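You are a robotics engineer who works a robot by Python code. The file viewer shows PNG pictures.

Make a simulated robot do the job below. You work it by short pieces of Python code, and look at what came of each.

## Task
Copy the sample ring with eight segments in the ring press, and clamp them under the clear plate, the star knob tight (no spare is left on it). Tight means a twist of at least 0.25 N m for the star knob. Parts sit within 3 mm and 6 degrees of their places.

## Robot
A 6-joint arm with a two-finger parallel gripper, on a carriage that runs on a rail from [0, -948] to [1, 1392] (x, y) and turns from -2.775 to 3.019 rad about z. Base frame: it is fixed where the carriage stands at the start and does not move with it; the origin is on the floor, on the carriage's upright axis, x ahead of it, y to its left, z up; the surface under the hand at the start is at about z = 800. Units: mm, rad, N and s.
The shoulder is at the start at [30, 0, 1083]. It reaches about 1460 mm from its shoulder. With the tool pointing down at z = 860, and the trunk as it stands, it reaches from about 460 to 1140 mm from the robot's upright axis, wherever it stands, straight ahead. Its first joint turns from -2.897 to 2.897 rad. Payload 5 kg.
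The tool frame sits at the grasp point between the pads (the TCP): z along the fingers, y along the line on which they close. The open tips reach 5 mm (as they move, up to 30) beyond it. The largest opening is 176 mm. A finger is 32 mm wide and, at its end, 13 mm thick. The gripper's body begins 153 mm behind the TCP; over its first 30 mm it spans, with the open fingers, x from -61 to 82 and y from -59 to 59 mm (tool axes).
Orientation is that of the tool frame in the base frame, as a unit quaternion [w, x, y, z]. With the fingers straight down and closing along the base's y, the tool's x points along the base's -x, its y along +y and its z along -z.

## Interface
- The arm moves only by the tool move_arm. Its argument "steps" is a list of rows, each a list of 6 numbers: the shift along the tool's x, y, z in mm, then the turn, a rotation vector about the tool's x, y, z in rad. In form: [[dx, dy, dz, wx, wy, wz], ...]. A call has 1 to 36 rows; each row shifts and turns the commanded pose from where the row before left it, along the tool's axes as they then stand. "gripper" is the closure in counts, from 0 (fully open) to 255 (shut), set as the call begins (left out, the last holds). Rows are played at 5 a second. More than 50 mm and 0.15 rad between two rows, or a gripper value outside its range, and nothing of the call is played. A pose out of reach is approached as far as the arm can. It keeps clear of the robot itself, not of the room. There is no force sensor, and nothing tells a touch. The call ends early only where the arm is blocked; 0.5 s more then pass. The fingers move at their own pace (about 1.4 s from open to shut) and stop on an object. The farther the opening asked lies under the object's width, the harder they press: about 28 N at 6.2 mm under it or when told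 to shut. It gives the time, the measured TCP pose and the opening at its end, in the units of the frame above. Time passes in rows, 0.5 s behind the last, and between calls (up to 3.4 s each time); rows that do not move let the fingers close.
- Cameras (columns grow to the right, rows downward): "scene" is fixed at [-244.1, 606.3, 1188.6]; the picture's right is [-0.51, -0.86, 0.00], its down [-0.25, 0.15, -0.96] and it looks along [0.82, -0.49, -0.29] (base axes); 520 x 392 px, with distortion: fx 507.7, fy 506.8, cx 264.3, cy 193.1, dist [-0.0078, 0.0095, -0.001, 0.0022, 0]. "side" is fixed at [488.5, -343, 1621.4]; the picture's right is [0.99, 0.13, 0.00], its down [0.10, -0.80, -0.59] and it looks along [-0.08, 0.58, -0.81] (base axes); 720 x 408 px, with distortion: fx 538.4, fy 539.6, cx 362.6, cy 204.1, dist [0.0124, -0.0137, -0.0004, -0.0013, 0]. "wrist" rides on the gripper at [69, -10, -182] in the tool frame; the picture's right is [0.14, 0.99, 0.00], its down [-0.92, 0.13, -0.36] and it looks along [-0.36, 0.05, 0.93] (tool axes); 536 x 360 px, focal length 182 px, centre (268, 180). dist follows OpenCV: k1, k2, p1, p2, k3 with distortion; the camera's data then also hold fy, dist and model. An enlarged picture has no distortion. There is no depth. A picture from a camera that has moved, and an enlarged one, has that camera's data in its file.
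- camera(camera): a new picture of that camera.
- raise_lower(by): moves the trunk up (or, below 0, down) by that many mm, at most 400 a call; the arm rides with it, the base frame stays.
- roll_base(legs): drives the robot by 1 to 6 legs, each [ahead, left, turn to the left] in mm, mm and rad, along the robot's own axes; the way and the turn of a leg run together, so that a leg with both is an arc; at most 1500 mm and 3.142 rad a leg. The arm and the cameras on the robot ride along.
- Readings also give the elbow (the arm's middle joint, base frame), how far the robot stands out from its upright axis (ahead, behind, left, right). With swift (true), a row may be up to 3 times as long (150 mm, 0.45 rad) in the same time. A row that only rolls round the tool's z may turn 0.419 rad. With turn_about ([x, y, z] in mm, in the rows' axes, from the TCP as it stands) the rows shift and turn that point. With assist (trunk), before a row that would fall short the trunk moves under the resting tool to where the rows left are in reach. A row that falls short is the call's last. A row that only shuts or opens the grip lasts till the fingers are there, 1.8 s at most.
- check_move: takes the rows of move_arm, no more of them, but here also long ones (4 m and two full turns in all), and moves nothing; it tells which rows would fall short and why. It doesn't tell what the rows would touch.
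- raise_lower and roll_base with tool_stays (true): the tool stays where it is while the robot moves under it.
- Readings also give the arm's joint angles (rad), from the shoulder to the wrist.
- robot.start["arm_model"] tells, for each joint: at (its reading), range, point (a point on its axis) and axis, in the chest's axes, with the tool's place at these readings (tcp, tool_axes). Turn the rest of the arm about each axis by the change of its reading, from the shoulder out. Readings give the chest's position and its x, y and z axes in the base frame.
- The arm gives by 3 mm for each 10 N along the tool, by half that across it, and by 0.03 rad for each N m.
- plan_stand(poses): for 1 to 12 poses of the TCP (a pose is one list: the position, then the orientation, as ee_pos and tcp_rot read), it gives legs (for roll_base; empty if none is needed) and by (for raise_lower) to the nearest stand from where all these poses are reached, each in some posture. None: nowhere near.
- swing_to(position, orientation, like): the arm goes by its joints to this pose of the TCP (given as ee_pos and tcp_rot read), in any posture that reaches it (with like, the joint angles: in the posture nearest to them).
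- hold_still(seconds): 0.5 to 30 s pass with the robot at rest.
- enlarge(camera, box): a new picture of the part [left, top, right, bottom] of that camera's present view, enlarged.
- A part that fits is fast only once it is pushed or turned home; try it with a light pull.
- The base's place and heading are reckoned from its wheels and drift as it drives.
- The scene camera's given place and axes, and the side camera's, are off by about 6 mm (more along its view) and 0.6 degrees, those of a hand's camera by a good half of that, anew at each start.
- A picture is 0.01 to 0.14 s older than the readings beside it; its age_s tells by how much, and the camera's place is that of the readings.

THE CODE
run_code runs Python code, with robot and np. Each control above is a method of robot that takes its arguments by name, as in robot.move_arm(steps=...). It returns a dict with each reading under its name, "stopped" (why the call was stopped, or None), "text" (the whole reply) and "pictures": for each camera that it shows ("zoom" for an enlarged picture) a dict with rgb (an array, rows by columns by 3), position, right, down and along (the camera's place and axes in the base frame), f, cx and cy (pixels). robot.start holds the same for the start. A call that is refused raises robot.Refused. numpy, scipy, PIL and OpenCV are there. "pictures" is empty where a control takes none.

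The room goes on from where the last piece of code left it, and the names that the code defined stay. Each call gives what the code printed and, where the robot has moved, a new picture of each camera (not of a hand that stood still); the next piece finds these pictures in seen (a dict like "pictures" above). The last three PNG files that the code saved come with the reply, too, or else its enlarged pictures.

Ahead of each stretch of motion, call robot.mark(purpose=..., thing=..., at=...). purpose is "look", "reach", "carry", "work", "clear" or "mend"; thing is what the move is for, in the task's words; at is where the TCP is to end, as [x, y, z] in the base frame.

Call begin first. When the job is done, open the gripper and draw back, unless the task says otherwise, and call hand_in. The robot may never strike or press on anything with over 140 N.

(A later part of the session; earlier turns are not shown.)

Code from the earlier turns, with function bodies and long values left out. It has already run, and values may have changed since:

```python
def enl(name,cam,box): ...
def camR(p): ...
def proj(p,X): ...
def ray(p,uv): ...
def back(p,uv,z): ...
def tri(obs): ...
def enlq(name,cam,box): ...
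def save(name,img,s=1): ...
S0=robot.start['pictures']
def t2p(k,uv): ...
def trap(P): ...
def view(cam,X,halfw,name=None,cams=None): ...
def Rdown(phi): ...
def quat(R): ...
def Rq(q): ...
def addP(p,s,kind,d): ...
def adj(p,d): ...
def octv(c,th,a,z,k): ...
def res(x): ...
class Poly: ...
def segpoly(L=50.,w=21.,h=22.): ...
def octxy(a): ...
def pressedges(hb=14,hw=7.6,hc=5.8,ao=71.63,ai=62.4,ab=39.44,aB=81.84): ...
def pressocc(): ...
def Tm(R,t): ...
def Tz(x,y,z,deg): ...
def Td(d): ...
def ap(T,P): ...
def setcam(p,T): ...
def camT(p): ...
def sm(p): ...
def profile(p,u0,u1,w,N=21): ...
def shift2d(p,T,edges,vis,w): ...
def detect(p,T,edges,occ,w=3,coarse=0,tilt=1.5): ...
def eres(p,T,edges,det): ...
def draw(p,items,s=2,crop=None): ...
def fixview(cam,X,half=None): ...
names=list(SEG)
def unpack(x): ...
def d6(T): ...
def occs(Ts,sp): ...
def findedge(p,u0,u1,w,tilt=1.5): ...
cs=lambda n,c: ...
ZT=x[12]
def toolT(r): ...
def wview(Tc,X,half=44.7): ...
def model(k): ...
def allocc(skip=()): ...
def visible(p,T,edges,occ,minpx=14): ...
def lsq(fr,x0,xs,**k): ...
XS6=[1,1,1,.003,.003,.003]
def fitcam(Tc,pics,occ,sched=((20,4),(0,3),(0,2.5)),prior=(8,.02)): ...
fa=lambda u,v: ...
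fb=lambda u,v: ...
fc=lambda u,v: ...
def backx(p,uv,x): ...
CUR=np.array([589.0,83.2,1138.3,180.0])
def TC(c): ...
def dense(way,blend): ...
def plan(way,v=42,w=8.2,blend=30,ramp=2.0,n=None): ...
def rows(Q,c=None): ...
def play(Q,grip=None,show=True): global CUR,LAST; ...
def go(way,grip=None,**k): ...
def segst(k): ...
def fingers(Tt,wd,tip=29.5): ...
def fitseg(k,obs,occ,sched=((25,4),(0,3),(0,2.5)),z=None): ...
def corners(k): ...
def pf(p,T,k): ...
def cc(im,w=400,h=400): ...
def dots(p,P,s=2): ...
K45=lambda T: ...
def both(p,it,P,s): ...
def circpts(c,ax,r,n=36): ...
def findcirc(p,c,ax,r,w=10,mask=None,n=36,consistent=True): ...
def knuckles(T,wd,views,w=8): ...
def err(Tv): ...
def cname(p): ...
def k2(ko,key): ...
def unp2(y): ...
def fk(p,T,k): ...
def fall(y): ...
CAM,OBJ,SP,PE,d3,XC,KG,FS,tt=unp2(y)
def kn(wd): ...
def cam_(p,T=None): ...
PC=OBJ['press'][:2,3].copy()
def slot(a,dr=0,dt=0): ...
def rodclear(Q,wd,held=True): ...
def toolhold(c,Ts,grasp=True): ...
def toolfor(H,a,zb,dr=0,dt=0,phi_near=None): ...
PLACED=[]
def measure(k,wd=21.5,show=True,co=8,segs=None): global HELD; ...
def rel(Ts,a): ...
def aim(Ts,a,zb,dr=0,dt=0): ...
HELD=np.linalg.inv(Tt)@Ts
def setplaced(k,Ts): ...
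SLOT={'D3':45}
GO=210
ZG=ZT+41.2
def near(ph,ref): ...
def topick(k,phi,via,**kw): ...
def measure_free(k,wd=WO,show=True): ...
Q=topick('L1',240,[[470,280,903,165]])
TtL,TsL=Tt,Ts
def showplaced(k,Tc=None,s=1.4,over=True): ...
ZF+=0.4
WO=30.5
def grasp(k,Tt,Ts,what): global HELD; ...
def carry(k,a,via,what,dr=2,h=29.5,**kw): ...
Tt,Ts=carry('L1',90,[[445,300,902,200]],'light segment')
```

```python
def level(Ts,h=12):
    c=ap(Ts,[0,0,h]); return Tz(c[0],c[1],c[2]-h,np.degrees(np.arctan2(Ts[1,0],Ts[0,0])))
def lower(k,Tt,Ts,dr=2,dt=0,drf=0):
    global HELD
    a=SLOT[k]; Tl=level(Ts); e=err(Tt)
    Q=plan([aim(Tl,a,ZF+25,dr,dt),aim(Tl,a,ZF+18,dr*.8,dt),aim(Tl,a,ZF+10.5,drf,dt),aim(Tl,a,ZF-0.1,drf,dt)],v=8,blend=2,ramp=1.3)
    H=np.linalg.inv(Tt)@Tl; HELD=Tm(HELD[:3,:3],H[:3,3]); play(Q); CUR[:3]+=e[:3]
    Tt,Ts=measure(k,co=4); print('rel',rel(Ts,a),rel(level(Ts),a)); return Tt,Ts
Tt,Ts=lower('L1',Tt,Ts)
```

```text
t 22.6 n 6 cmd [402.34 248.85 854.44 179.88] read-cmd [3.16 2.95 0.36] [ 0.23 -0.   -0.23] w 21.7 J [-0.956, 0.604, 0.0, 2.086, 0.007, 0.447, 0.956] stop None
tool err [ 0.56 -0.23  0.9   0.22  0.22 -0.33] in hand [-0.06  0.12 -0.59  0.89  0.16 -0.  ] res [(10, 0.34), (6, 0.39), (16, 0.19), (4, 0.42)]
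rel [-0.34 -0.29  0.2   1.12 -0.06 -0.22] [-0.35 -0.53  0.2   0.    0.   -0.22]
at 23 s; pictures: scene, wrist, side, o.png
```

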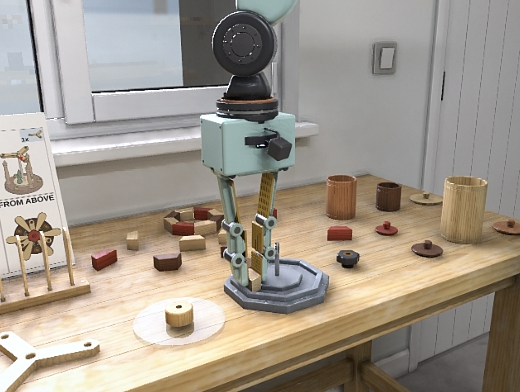

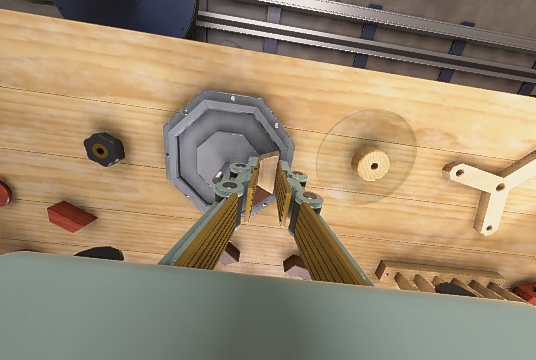

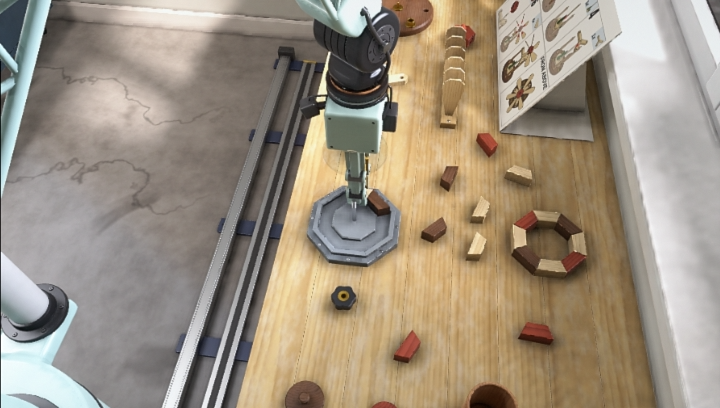

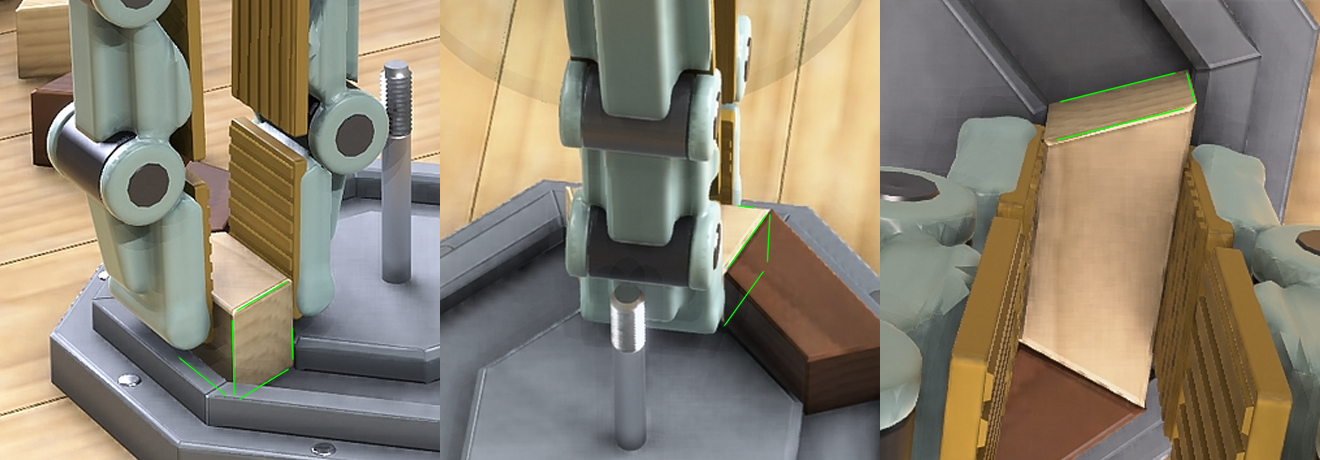

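```python
WHAT={'L':'light segment','D':'dark segment','R':'red segment'}
def nextpick(k,Ts,k2,phi,via,**kw):
    setplaced(k,level(Ts))
    Q=topick(k2,phi,via,**kw); rc=rodclear(Q,WO,False); ck=robot.check_move(steps=rows(Q))['text']; print('rod',rc,ck,len(Q)); assert rc>1.8 and 'every row' in ck
    robot.mark(purpose='clear',thing=WHAT[k[0]],at=[CUR[0],CUR[1],CUR[2]+40])
    play([CUR.copy()],GO)
    robot.mark(purpose='reach',thing=WHAT[k2[0]],at=[*Q[-1][:2],ZG])
    play(Q)
    return measure_free(k2)
def checkring(show=True,fo=None):
    fo=fingers(TC(CUR),WO) if fo is None else fo
    for k in PLACED:
        c=OBJ[k][:3,3]+[0,0,12]; obs=[cam_(fixview(cm,c)) for cm in CAM]
        v,s=fitseg(k,obs,allocc([k])+fo,sched=((0,3),(0,2.5))); OBJ[k]=Tz(v[0],v[1],ZF,v[2])
        print(k,SLOT[k],rel(OBJ[k],SLOT[k])[[0,1,5]],len(s.fun),np.median(abs(s.fun)).round(2))
    if show:
        c=OBJ['press'][:3,3]+[0,0,28]; a=fixview('side',c,85)['rgb']; b=fixview('scene',c,60)['rgb']
        save('ring',np.hstack([a[:392,110:610],b]))
Tt,Ts=nextpick('L1',Ts,'R2',240,[[432,225,935,190]])
checkring()
```

```text
rod 2.2 every row is in reach 12
t 23.5 n 1 cmd [401.98 248.54 854.71 179.88] read-cmd [4.32 3.76 0.49] [ 0.11 -0.   -0.23] w 30.3 J [-0.956, 0.606, 0.0, 2.087, 0.007, 0.447, 0.956] stop None
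t 26.4 n 12 cmd [517.58 -25.32 863.52 240.8 ] read-cmd [ 2.62  3.12 -0.02] [ 0.71  0.15 -0.03] w 30.3 J [-0.48, 0.517, 0.0, 2.295, 0.038, 0.328, -0.616] stop None
tool err [ 0.32  0.75 -2.29  0.34 -0.05 -0.25] seg moved [ 0.11 -0.    0.01] res [(24, 0.53), (8, 0.17), (0, 0), (2, 0.7)]
D3 45 [ 0.16 -0.4   0.6 ] 15 0.41
L1 90 [-0.44 -0.41  0.08] 31 0.68
at 26 s; pictures: scene, wrist, side, o.png, ring.png
```

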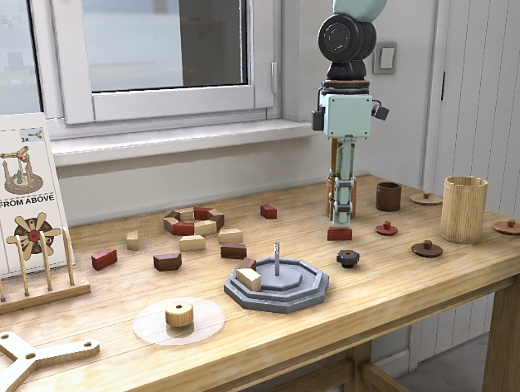

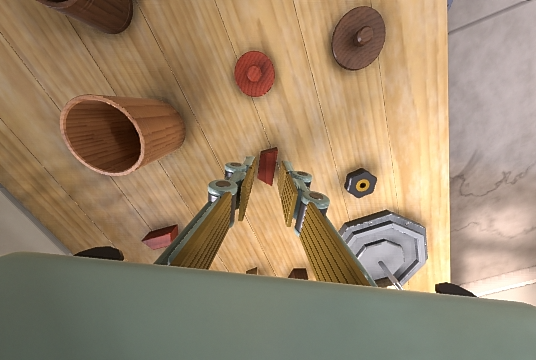

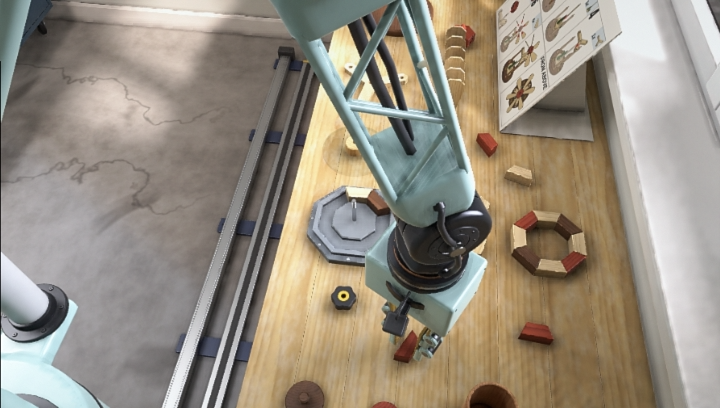

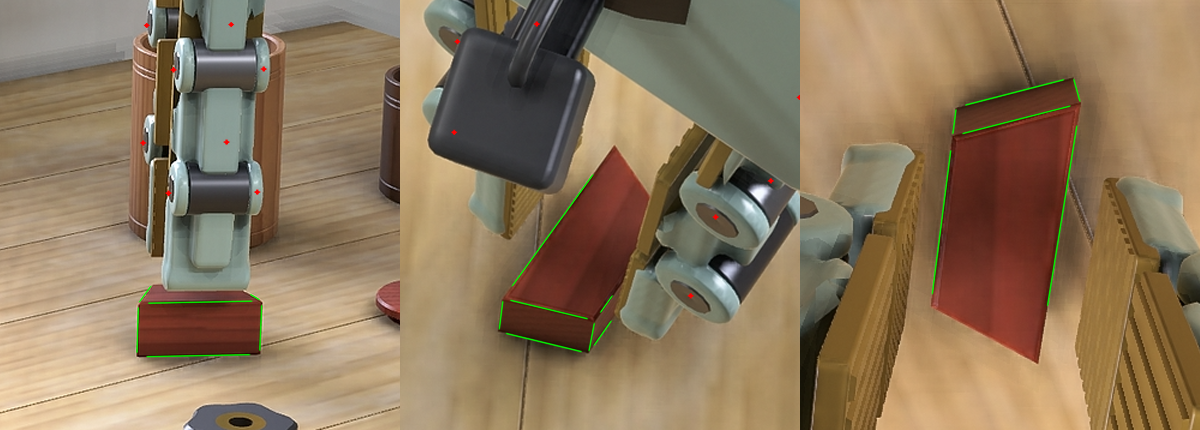

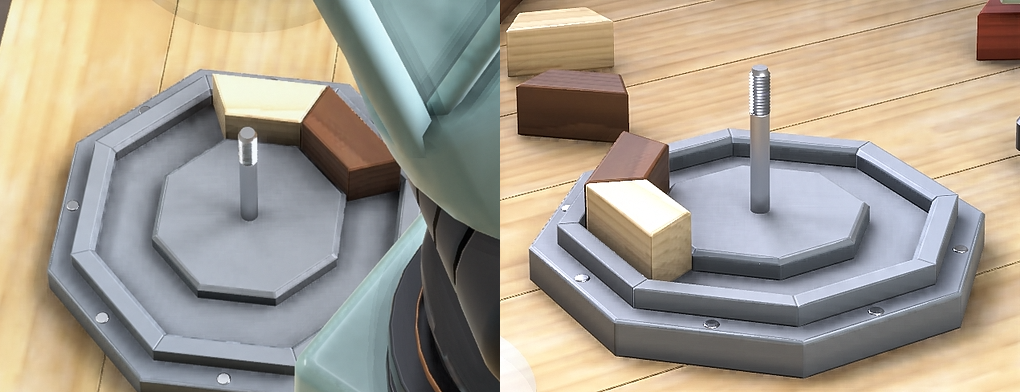

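```python
Tt[2,3]=CUR[2]-1.2
grasp('R2',Tt,Ts,'red segment')
def carry(k,a,via,dr=2,h=29.5,up=16,out_=16,lift=52,**kw):
    hov=toolfor(HELD,a,ZF+h,dr); out=slot(a,1)-slot(a)
    way=[[CUR[0],CUR[1],CUR[2]+lift,CUR[3]]]+via+[[*(hov[:2]+out*out_),hov[2]+up,hov[3]],hov]
    Q=plan(way,blend=[30]+[45]*len(via)+[20],ramp=2.5,**kw); rc=rodclear(Q,21.5); ck=robot.check_move(steps=rows(Q))['text']; print('rod',rc,'low',Q[2:,2].min(),ck,len(Q)); assert rc>6 and 'every row' in ck
    robot.mark(purpose='carry',thing=WHAT[k[0]],at=[*slot(a),hov[2]-h])
    play(Q); SLOT[k]=a
    Tt,Ts=measure(k); print('rel',rel(Ts,a),rel(level(Ts),a)); return Tt,Ts
Tt,Ts=carry('R2',135,[[410,150,950,230]],up=58,out_=12)
```

```text
t 27.4 n 4 cmd [517.69 -25.33 840.52 241.06] read-cmd [ 3.21  0.63 -0.52] [0.45 0.13 0.12] w 30.3 J [-0.48, 0.553, 0.0, 2.306, 0.037, 0.279, -0.623] stop None
t 28.2 n 1 cmd [517.69 -25.33 840.52 241.06] read-cmd [ 3.11  0.63 -0.42] [0.51 0.04 0.12] w 21.7 J [-0.48, 0.553, 0.0, 2.306, 0.037, 0.279, -0.623] stop None
rod 11.8 low 883.9109510860753 every row is in reach 13
t 31.3 n 13 cmd [364.43 235.66 883.91 224.77] read-cmd [2.97 1.94 0.59] [ 0.32  0.13 -0.11] w 21.7 J [-0.993, 0.534, 0.0, 2.149, 0.009, 0.454, 0.204] stop None
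tool err [-0.06 -0.83  0.12  0.02 -0.04 -0.23] in hand [ 0.17 -0.65  1.08 -0.04  0.19  0.15] res [(14, 0.18), (6, 0.29), (20, 0.15), (6, 0.57)]
rel [ 1.61 -0.05 30.7  -0.08  0.21 -0.07] [ 1.65 -0.03 30.7   0.    0.   -0.07]
at 31 s; pictures: scene, wrist, side, o.png
```

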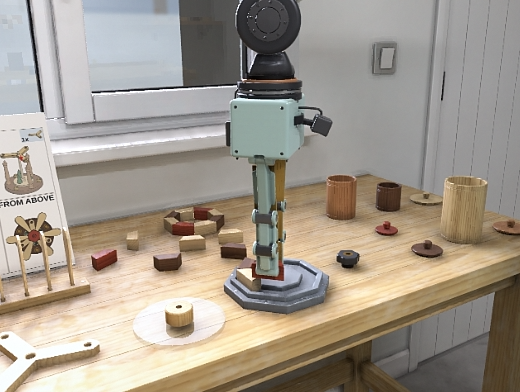

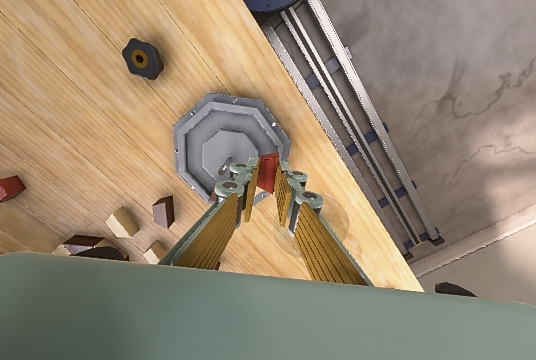

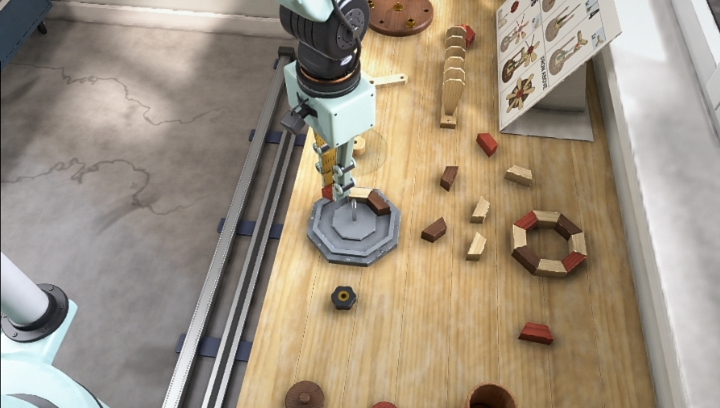

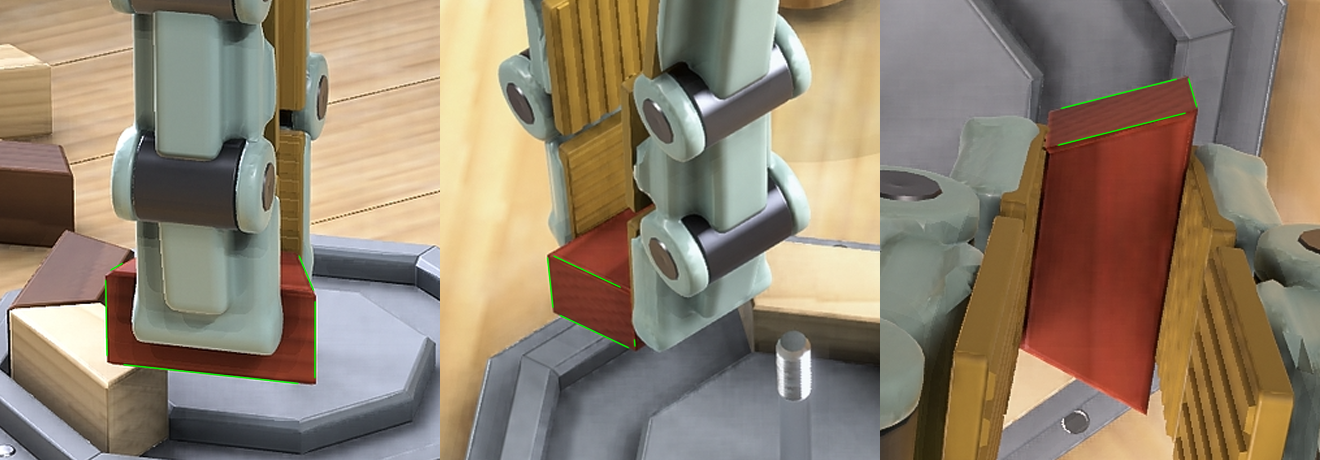

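```python
Tt,Ts=lower('R2',Tt,Ts,drf=0.2)
```

```text
t 32.8 n 6 cmd [365.44 234.6  853.12 224.85] read-cmd [5.36 2.6  0.08] [ 0.32  0.13 -0.18] w 21.7 J [-0.991, 0.579, 0.0, 2.159, 0.01, 0.398, 0.202] stop None
tool err [ 0.62  0.91  0.21 -0.02 -0.09 -0.41] in hand [-0.08 -0.    0.1  -0.15  0.16  0.11] res [(12, 0.2), (6, 0.34), (14, 0.07), (6, 0.46)]
rel [ 0.29 -1.09  0.21 -0.2   0.24 -0.22] [ 0.34 -1.05  0.21  0.    0.   -0.22]
at 33 s; pictures: scene, wrist, side, o.png
```

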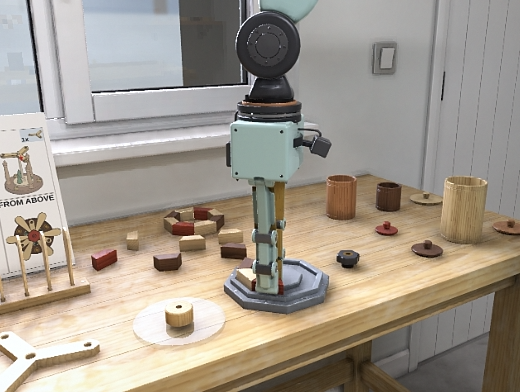

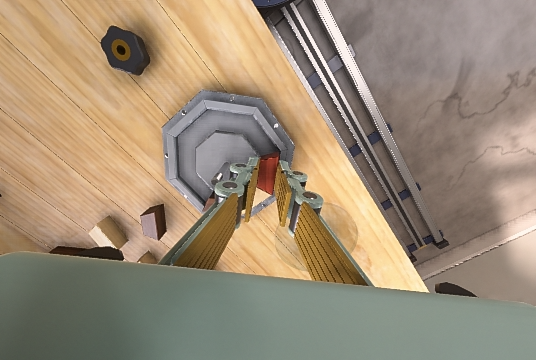

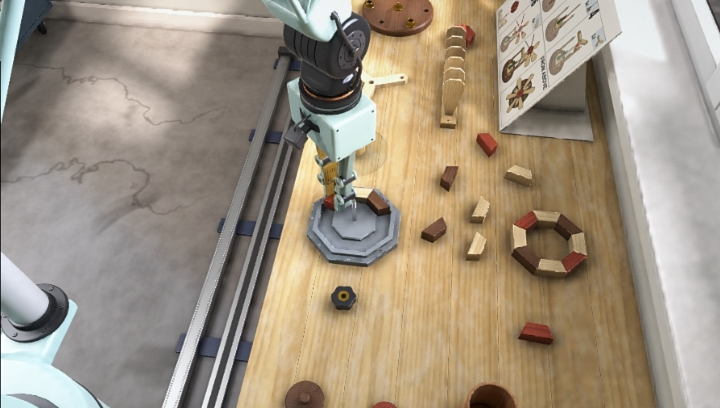

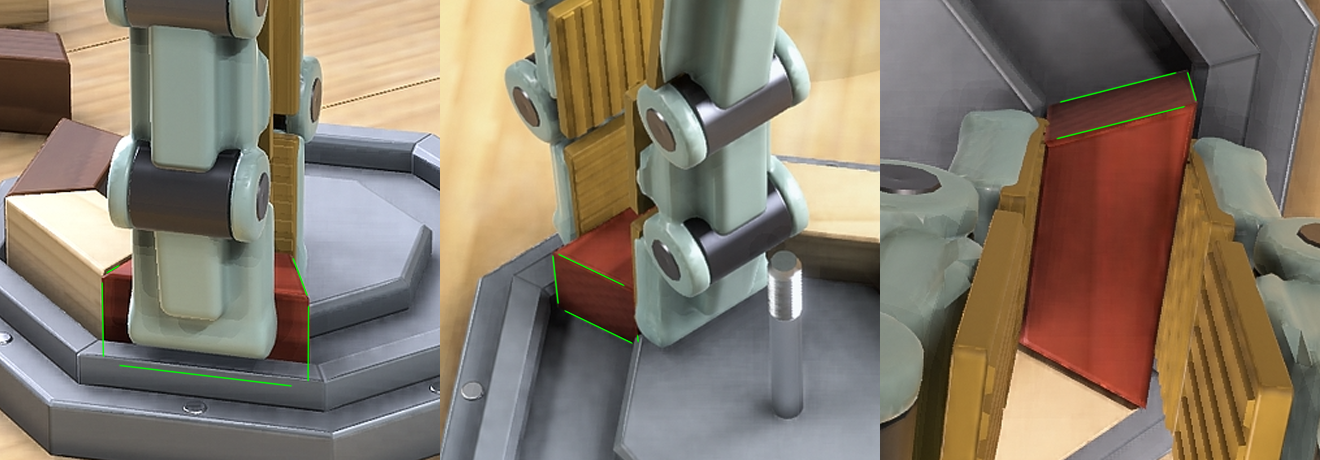

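```python
Tt,Ts=nextpick('R2',Ts,'L3',251,[[385,246,945,228]])
checkring()
```

```text
rod 2.7 every row is in reach 11
t 33.6 n 1 cmd [365.37 233.77 853.23 224.85] read-cmd [ 5.43  3.43 -0.13] [ 0.36  0.03 -0.18] w 30.3 J [-0.991, 0.579, 0.0, 2.161, 0.01, 0.396, 0.202] stop None
t 36.2 n 11 cmd [629.7  252.19 863.52 251.02] read-cmd [4.7  3.71 1.28] [0.35 0.11 0.17] w 30.3 J [-0.724, 0.744, 0.0, 1.707, 0.014, 0.689, -0.529] stop None
tool err [ 0.72 -0.5   1.67  0.53  0.05 -0.07] seg moved [0.16 0.02 0.02] res [(22, 0.57), (8, 0.28), (76, 0.34), (8, 0.21)]
D3 45 [ 0.22 -0.25 -0.05] 31 0.61
L1 90 [-0.34 -1.02 -0.07] 27 0.45
R2 135 [ 0.01 -1.16  0.18] 31 0.52
at 36 s; pictures: scene, wrist, side, o.png, ring.png
```

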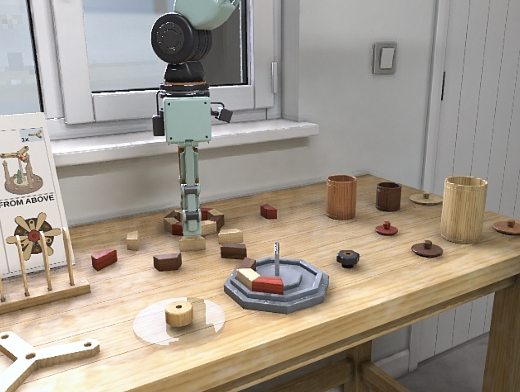

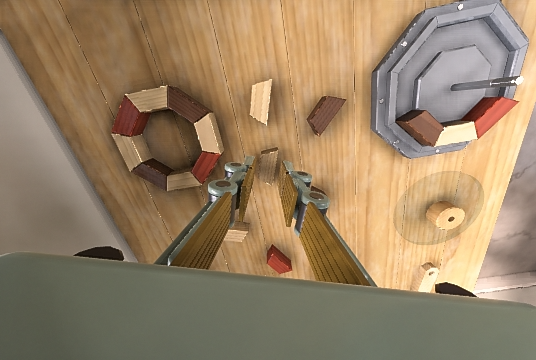

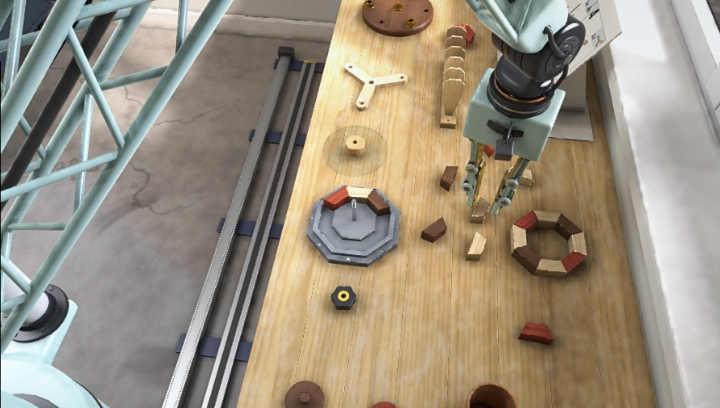

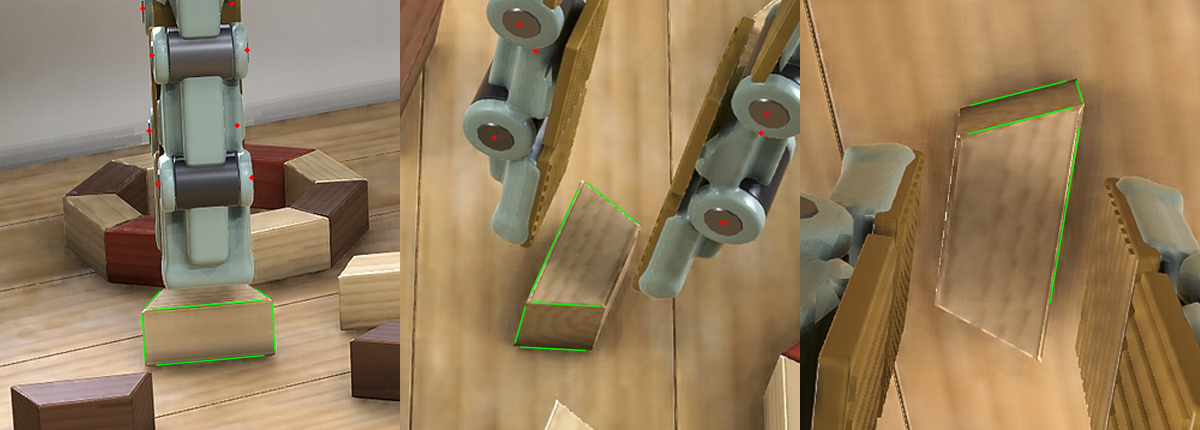

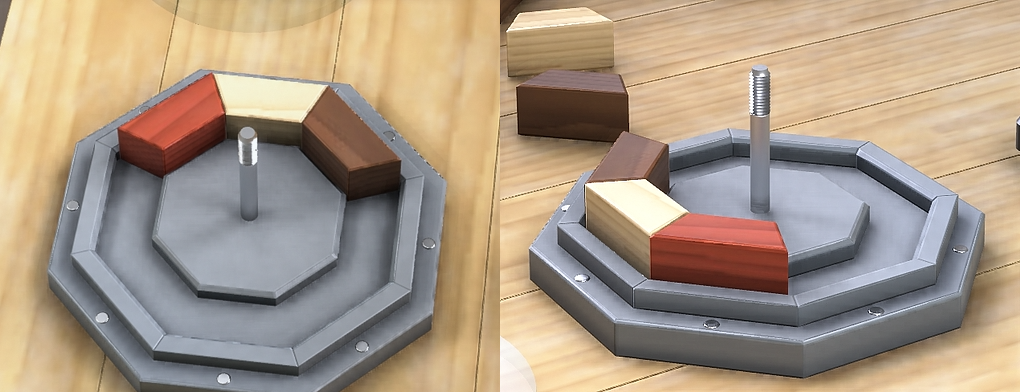

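```python
grasp('L3',Tt,Ts,'light segment')
Tt,Ts=carry('L3',180,[[470,220,952,262]],up=62,out_=14)
```

```text
t 37.3 n 4 cmd [629.87 252.21 840.52 251.11] read-cmd [ 1.83  2.79 -0.32] [ 0.32 -0.05  0.08] w 30.3 J [-0.726, 0.768, 0.0, 1.719, 0.01, 0.649, -0.524] stop None
t 38.1 n 1 cmd [629.87 252.21 840.52 251.11] read-cmd [ 1.83  2.69 -0.12] [ 0.57 -0.01  0.24] w 21.7 J [-0.726, 0.768, 0.0, 1.719, 0.01, 0.649, -0.524] stop None
rod 11.8 low 883.9109510860753 would fall short: row 10 (row 10: the arm would meet the robot's body; short by 21.0 mm and 0.017 rad; another posture of the arm reaches the last pose; with assist the robot looks for a place from which the rows are in reach) 13
Traceback (most recent call last):
  File "code44", line 3, in <module>
    Tt,Ts=carry('L3',180,[[470,220,952,262]],up=62,out_=14)
          ~~~~~^^^^^^^^^^^^^^^^^^^^^^^^^^^^^^^^^^^^^^^^^^^^
  File "code41", line 7, in carry
    Q=plan(way,blend=[30]+[45]*len(via)+[20],ramp=2.5,**kw); rc=rodclear(Q,21.5); ck=robot.check_move(steps=rows(Q))['text']; print('rod',rc,'low',Q[2:,2].min(),ck,len(Q)); assert rc>6 and 'every row' in ck
                                                                                                                                                                                    ^^^^^^^^^^^^^^^^^^^^^^^^^^
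AssertionError
at 38 s; pictures: scene, wrist, side
```

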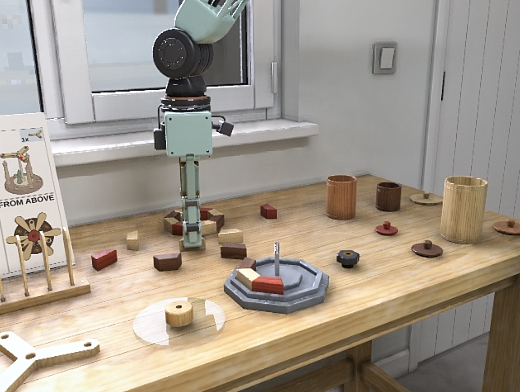

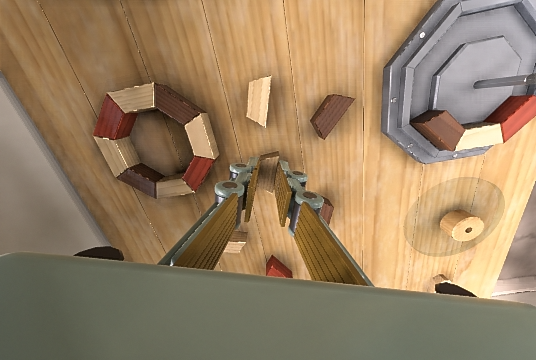

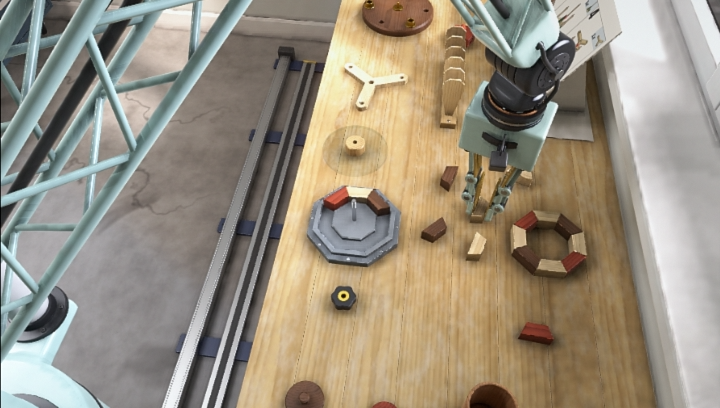

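```python
def chk(way,**k):
    return robot.check_move(steps=rows(plan(way,**k)))['text']
def chk1(ps):
    Q=np.array([[CUR[0],CUR[1],900,CUR[3]],[500,200,900,ps[3]],ps],float); return robot.check_move(steps=rows(Q))['text']
for ps in [[350,198,854,270],[348,198,884,270],[335,198,900,270],[340,198,920,270],[345,198,945,270],[365,162,854,315],[355,152,900,315],[365,162,930,315],[402,147,854,180],[402,135,910,180],[402,198,935,180],[402,198,960,180],[404,46,840,180],[404,46,900,180],[404,46,840,390]]:
    print(ps,round(np.hypot(ps[0],ps[1]+285)),chk1(ps)[:170])
```

```text
[350, 198, 854, 270] 596 every row is in reach
[348, 198, 884, 270] 595 every row is in reach
[335, 198, 900, 270] 588 every row is in reach
[340, 198, 920, 270] 591 every row is in reach
[345, 198, 945, 270] 594 would fall short: row 3 (row 3: the arm would meet the robot's body; short by 19.0 mm and 0.0 rad; the last pose is in reach with the trunk moved by 50.0 mm; with assist 
[365, 162, 854, 315] 577 every row is in reach
[355, 152, 900, 315] 563 every row is in reach
[365, 162, 930, 315] 577 every row is in reach
[402, 147, 854, 180] 590 every row is in reach
[402, 135, 910, 180] 581 every row is in reach
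[402, 198, 935, 180] 628 every row is in reach
[402, 198, 960, 180] 628 every row is in reach
[404, 46, 840, 180] 522 every row is in reach
[404, 46, 900, 180] 522 every row is in reach
[404, 46, 840, 390] 522 every row is in reach
at 38 s; pictures: scene, wrist, side
```

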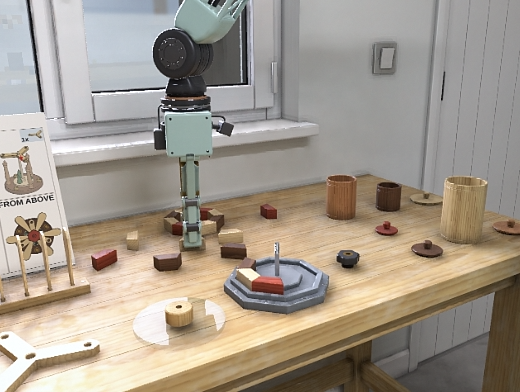

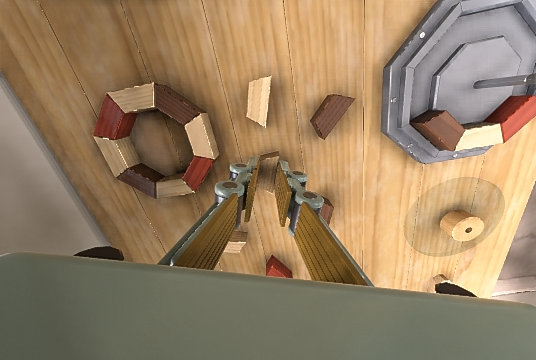

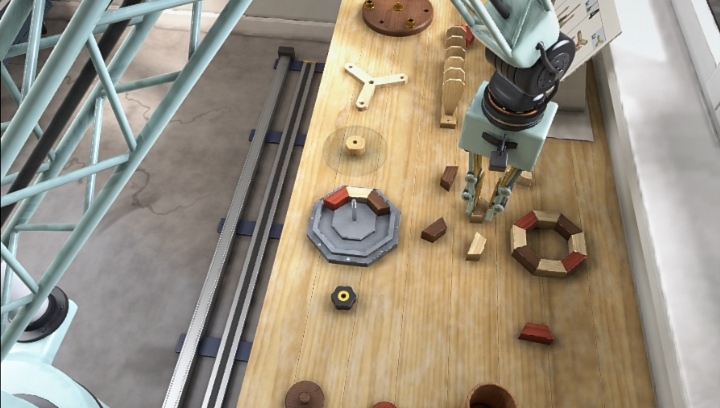

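```python
Tt,Ts=carry('L3',180,[[420,256,905,264],[336,246,905,268]],up=14,out_=11)
```

```text
rod 11.8 low 883.9109510860753 every row is in reach 12
t 41.0 n 12 cmd [348.78 198.28 883.91 269.77] read-cmd [ 1.22  2.52 -0.31] [0.24 0.08 0.06] w 21.7 J [-0.981, 0.503, 0.0, 2.231, 0.014, 0.405, -0.6] stop None
tool err [-1.69 -0.12 -0.43  0.06  0.17 -0.32] in hand [-0.16 -0.29  0.21 -0.29  0.84 -0.27] res [(18, 0.62), (6, 0.63), (32, 0.41), (8, 0.6)]
rel [ 3.65 -0.2  29.29 -0.34  0.67 -0.59] [ 3.79 -0.13 29.28  0.    0.   -0.59]
at 41 s; pictures: scene, wrist, side, o.png
```

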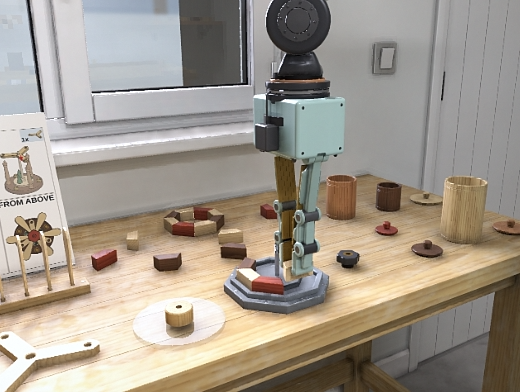

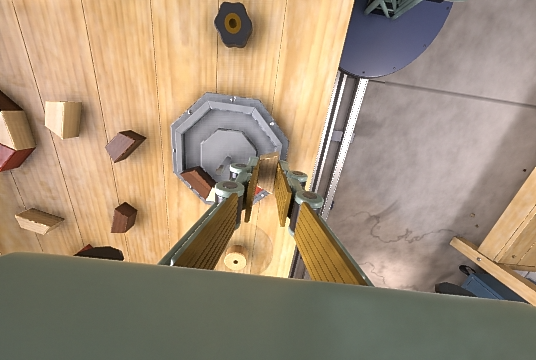

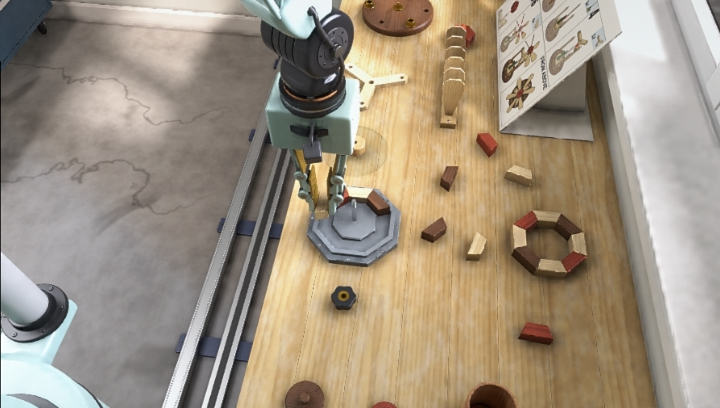

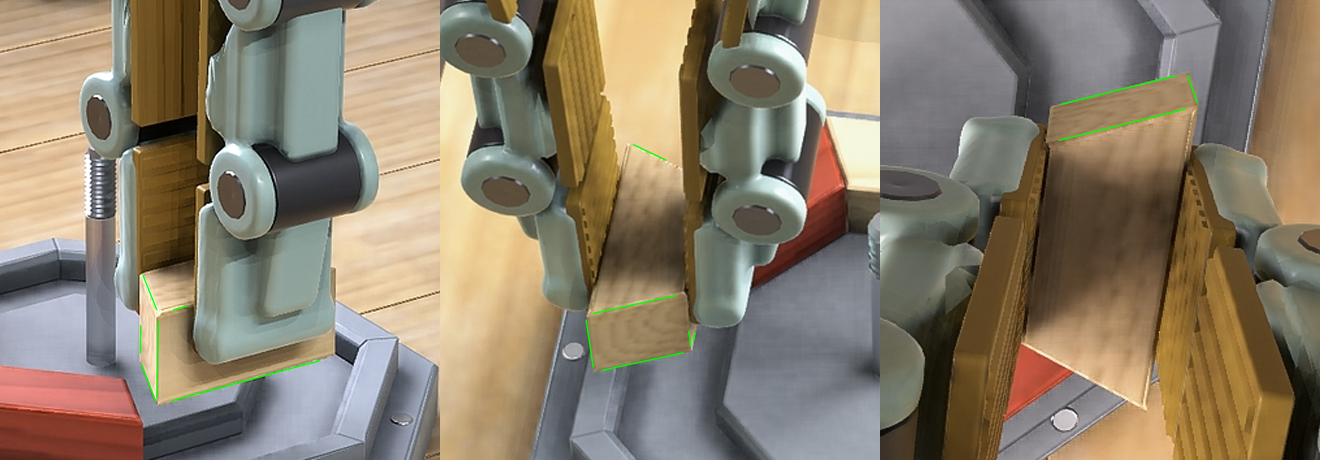

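```python
Tt,Ts=lower('L3',Tt,Ts,drf=0.6,dt=0.1)
```

```text
t 42.6 n 6 cmd [351.97 198.04 854.53 270.37] read-cmd [ 2.43  3.76 -0.13] [0.49 0.   0.12] w 21.7 J [-0.977, 0.548, 0.0, 2.243, 0.014, 0.342, -0.614] stop None
tool err [ 0.99  0.94  0.59  0.44  0.14 -0.16] in hand [ 0.39 -0.2  -0.98 -0.19 -0.11 -0.09] res [(12, 0.2), (6, 0.27), (36, 0.45), (8, 0.76)]
rel [-0.   -1.32 -0.49 -0.63 -0.25  0.34] [-0.06 -1.19 -0.49  0.    0.    0.35]
at 43 s; pictures: scene, wrist, side, o.png
```

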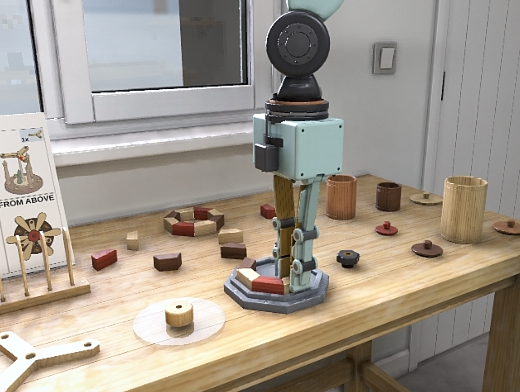

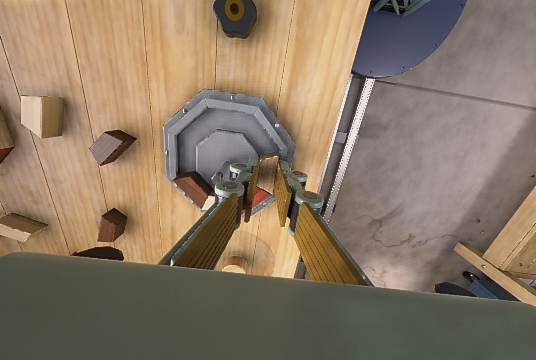

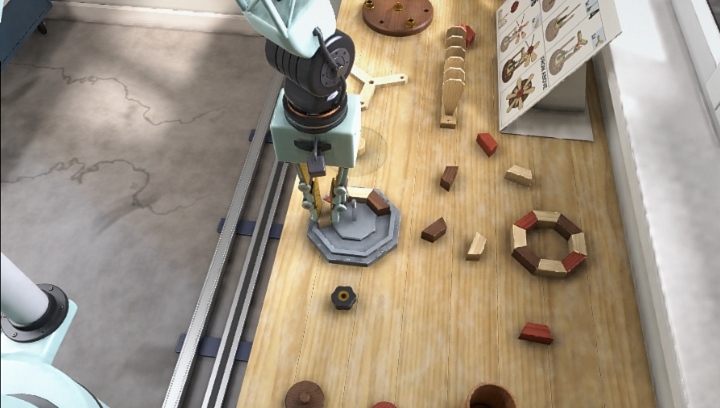

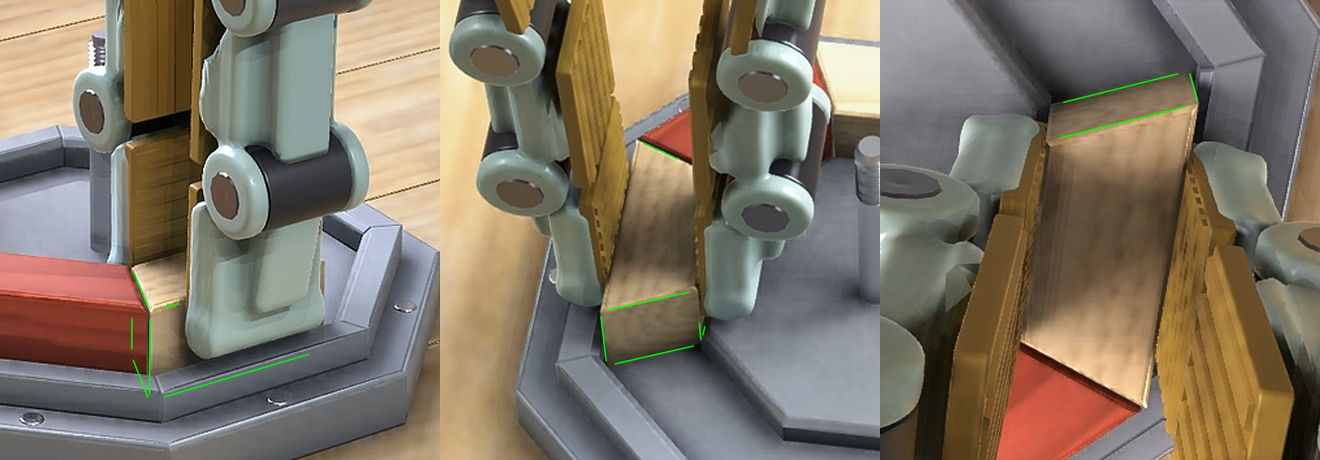

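```python
ACC=np.array([-1.5,1.8,2.4])
Tt,Ts=nextpick('L3',Ts,'D2',227,[[352,140,908,262],[450,146,903,245]])
checkring()
```

```text
rod 3.2 every row is in reach 10
t 43.1 n 1 cmd [350.28 197.91 854.1  270.37] read-cmd [ 4.02  4.09 -1.1 ] [0.24 0.24 0.12] w 30.5 J [-0.977, 0.552, 0.0, 2.239, 0.017, 0.351, -0.616] stop None
t 45.6 n 10 cmd [548.89 198.94 863.52 226.75] read-cmd [ 2.81  3.46 -0.12] [0.38 0.29 0.02] w 30.5 J [-0.744, 0.649, 0.0, 1.943, 0.014, 0.548, -0.084] stop None
tool err [ 0.94  0.21 -1.57  0.07  0.27 -0.15] seg moved [-0.05 -0.12 -0.04] res [(22, 0.5), (8, 0.64), (46, 0.51), (10, 0.33)]
D3 45 [ 0.3  -0.2  -0.06] 31 0.46
L1 90 [-0.27 -1.04 -0.12] 27 0.58
R2 135 [-0.14 -0.99  0.2 ] 27 0.93
L3 180 [-0.49 -0.9   0.01] 31 0.45
at 46 s; pictures: scene, wrist, side, o.png, ring.png
```

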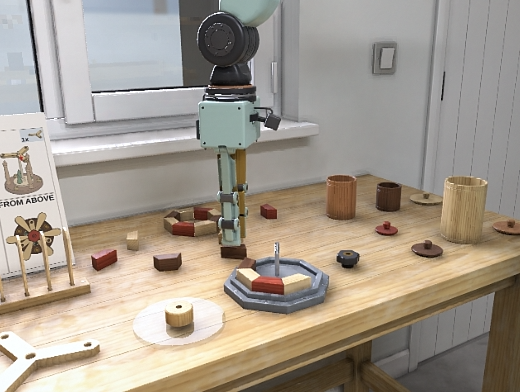

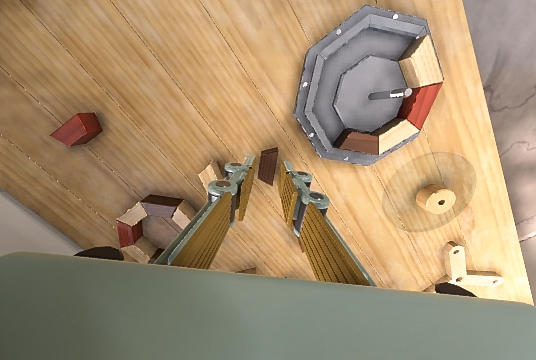

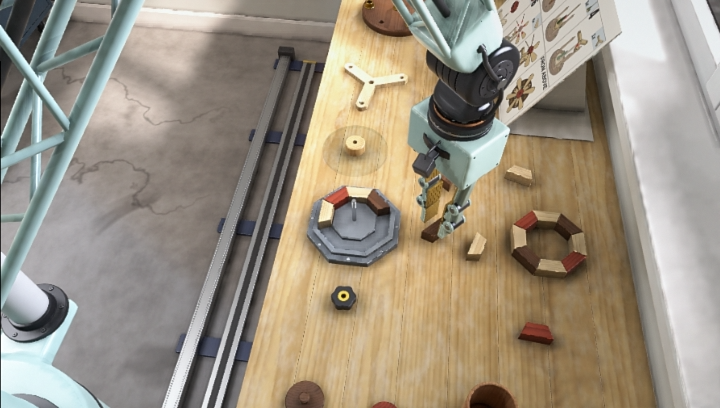

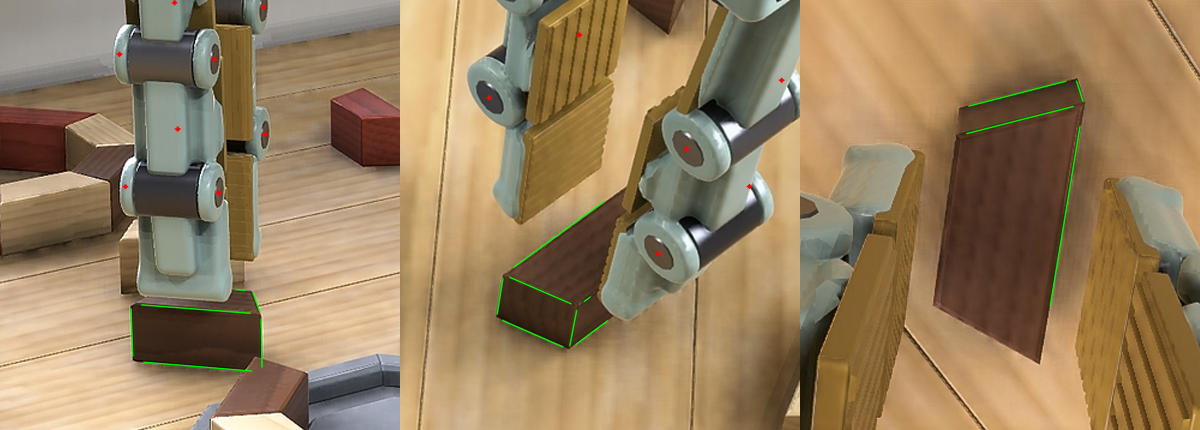

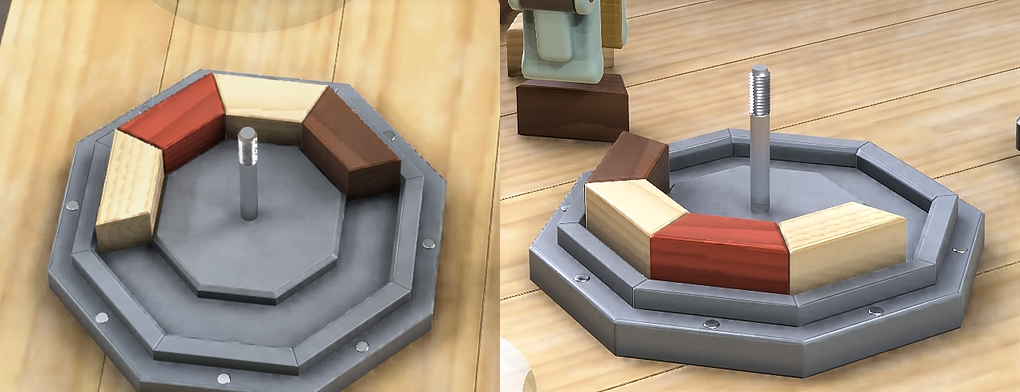

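```python
ACC+=err(Tt)[:3]
grasp('D2',Tt,Ts,'dark segment')
Tt,Ts=carry('D2',225,[[410,132,903,292]],up=14,out_=11)
print('acc',ACC+err(Tt)[:3])
```

```text
t 46.5 n 3 cmd [548.85 198.82 840.52 226.86] read-cmd [3.35 4.38 1.08] [ 0.36  0.03 -0.09] w 30.5 J [-0.745, 0.675, 0.0, 1.951, 0.012, 0.51, -0.082] stop None
t 47.3 n 1 cmd [548.85 198.82 840.52 226.86] read-cmd [3.45 4.38 1.38] [ 0.36  0.03 -0.09] w 21.7 J [-0.745, 0.675, 0.0, 1.951, 0.012, 0.51, -0.082] stop None
rod 11.8 low 883.9109510860753 every row is in reach 15
t 50.8 n 15 cmd [364.14 160.78 883.91 314.77] read-cmd [3.46 4.62 0.09] [ 0.36 -0.03  0.05] w 21.7 J [-0.922, 0.483, 0.0, 2.278, 0.01, 0.375, -1.442] stop None
tool err [ 0.12  0.79  0.1   0.19  0.14 -0.15] in hand [ 0.03  1.17 -1.26  0.79  0.79  0.25] res [(22, 0.5), (8, 0.54), (34, 0.37), (10, 0.6)]
rel [ 1.37  0.53 28.33  0.56  0.83  0.1 ] [ 1.54  0.41 28.33  0.    0.    0.1 ]
acc [-0.43  2.79  0.92]
at 51 s; pictures: scene, wrist, side, o.png
```

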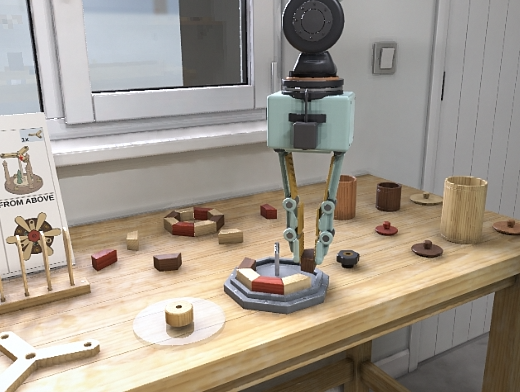

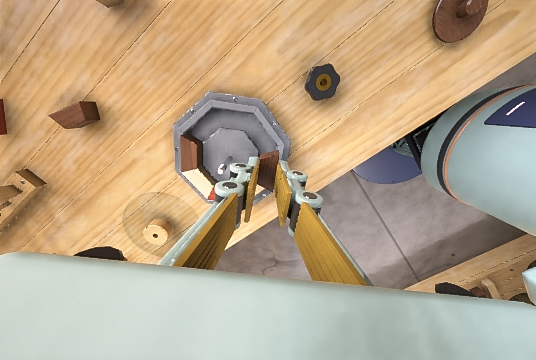

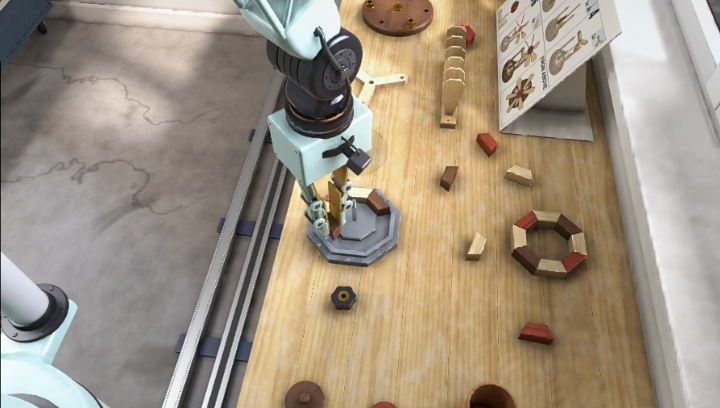

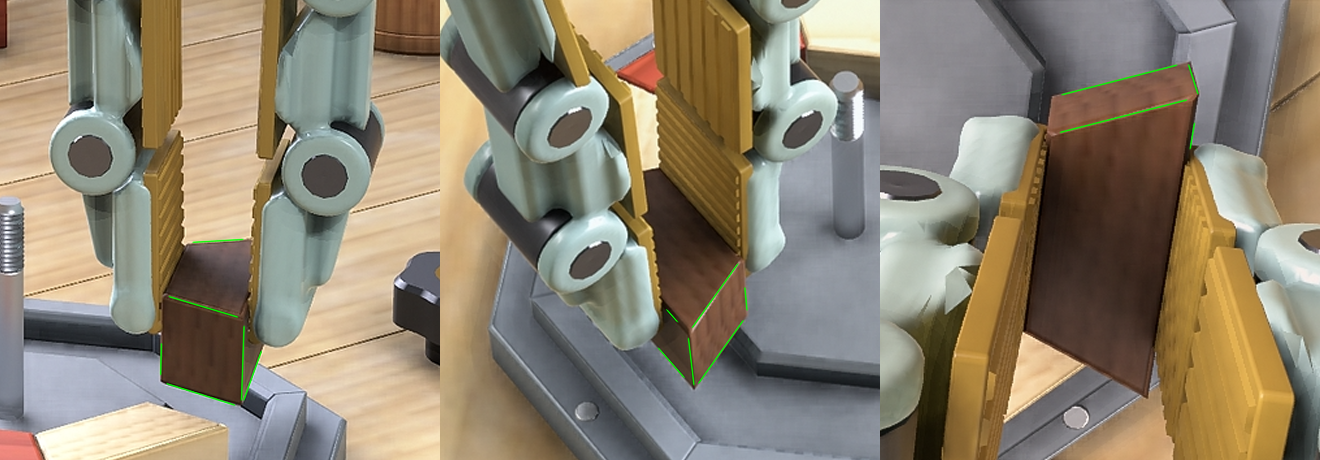

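```python
ACC+=err(Tt)[:3]
Tt,Ts=lower('D2',Tt,Ts,drf=0.3,dt=0)
```

```text
t 52.1 n 5 cmd [364.73 161.94 855.48 314.67] read-cmd [ 4.27  4.36 -1.08] [ 0.36 -0.03  0.15] w 21.7 J [-0.923, 0.531, 0.0, 2.286, 0.009, 0.319, -1.438] stop None
tool err [ 0.03  0.36  0.91  0.19  0.13 -0.13] in hand [-0.76  0.06 -0.32  1.74 -0.23 -0.39] res [(14, 0.37), (8, 0.21), (22, 0.23), (10, 0.59)]
rel [-0.74 -0.17  0.49  1.52 -0.2  -0.62] [-0.78 -0.49  0.48  0.    0.   -0.62]
at 52 s; pictures: scene, wrist, side, o.png
```

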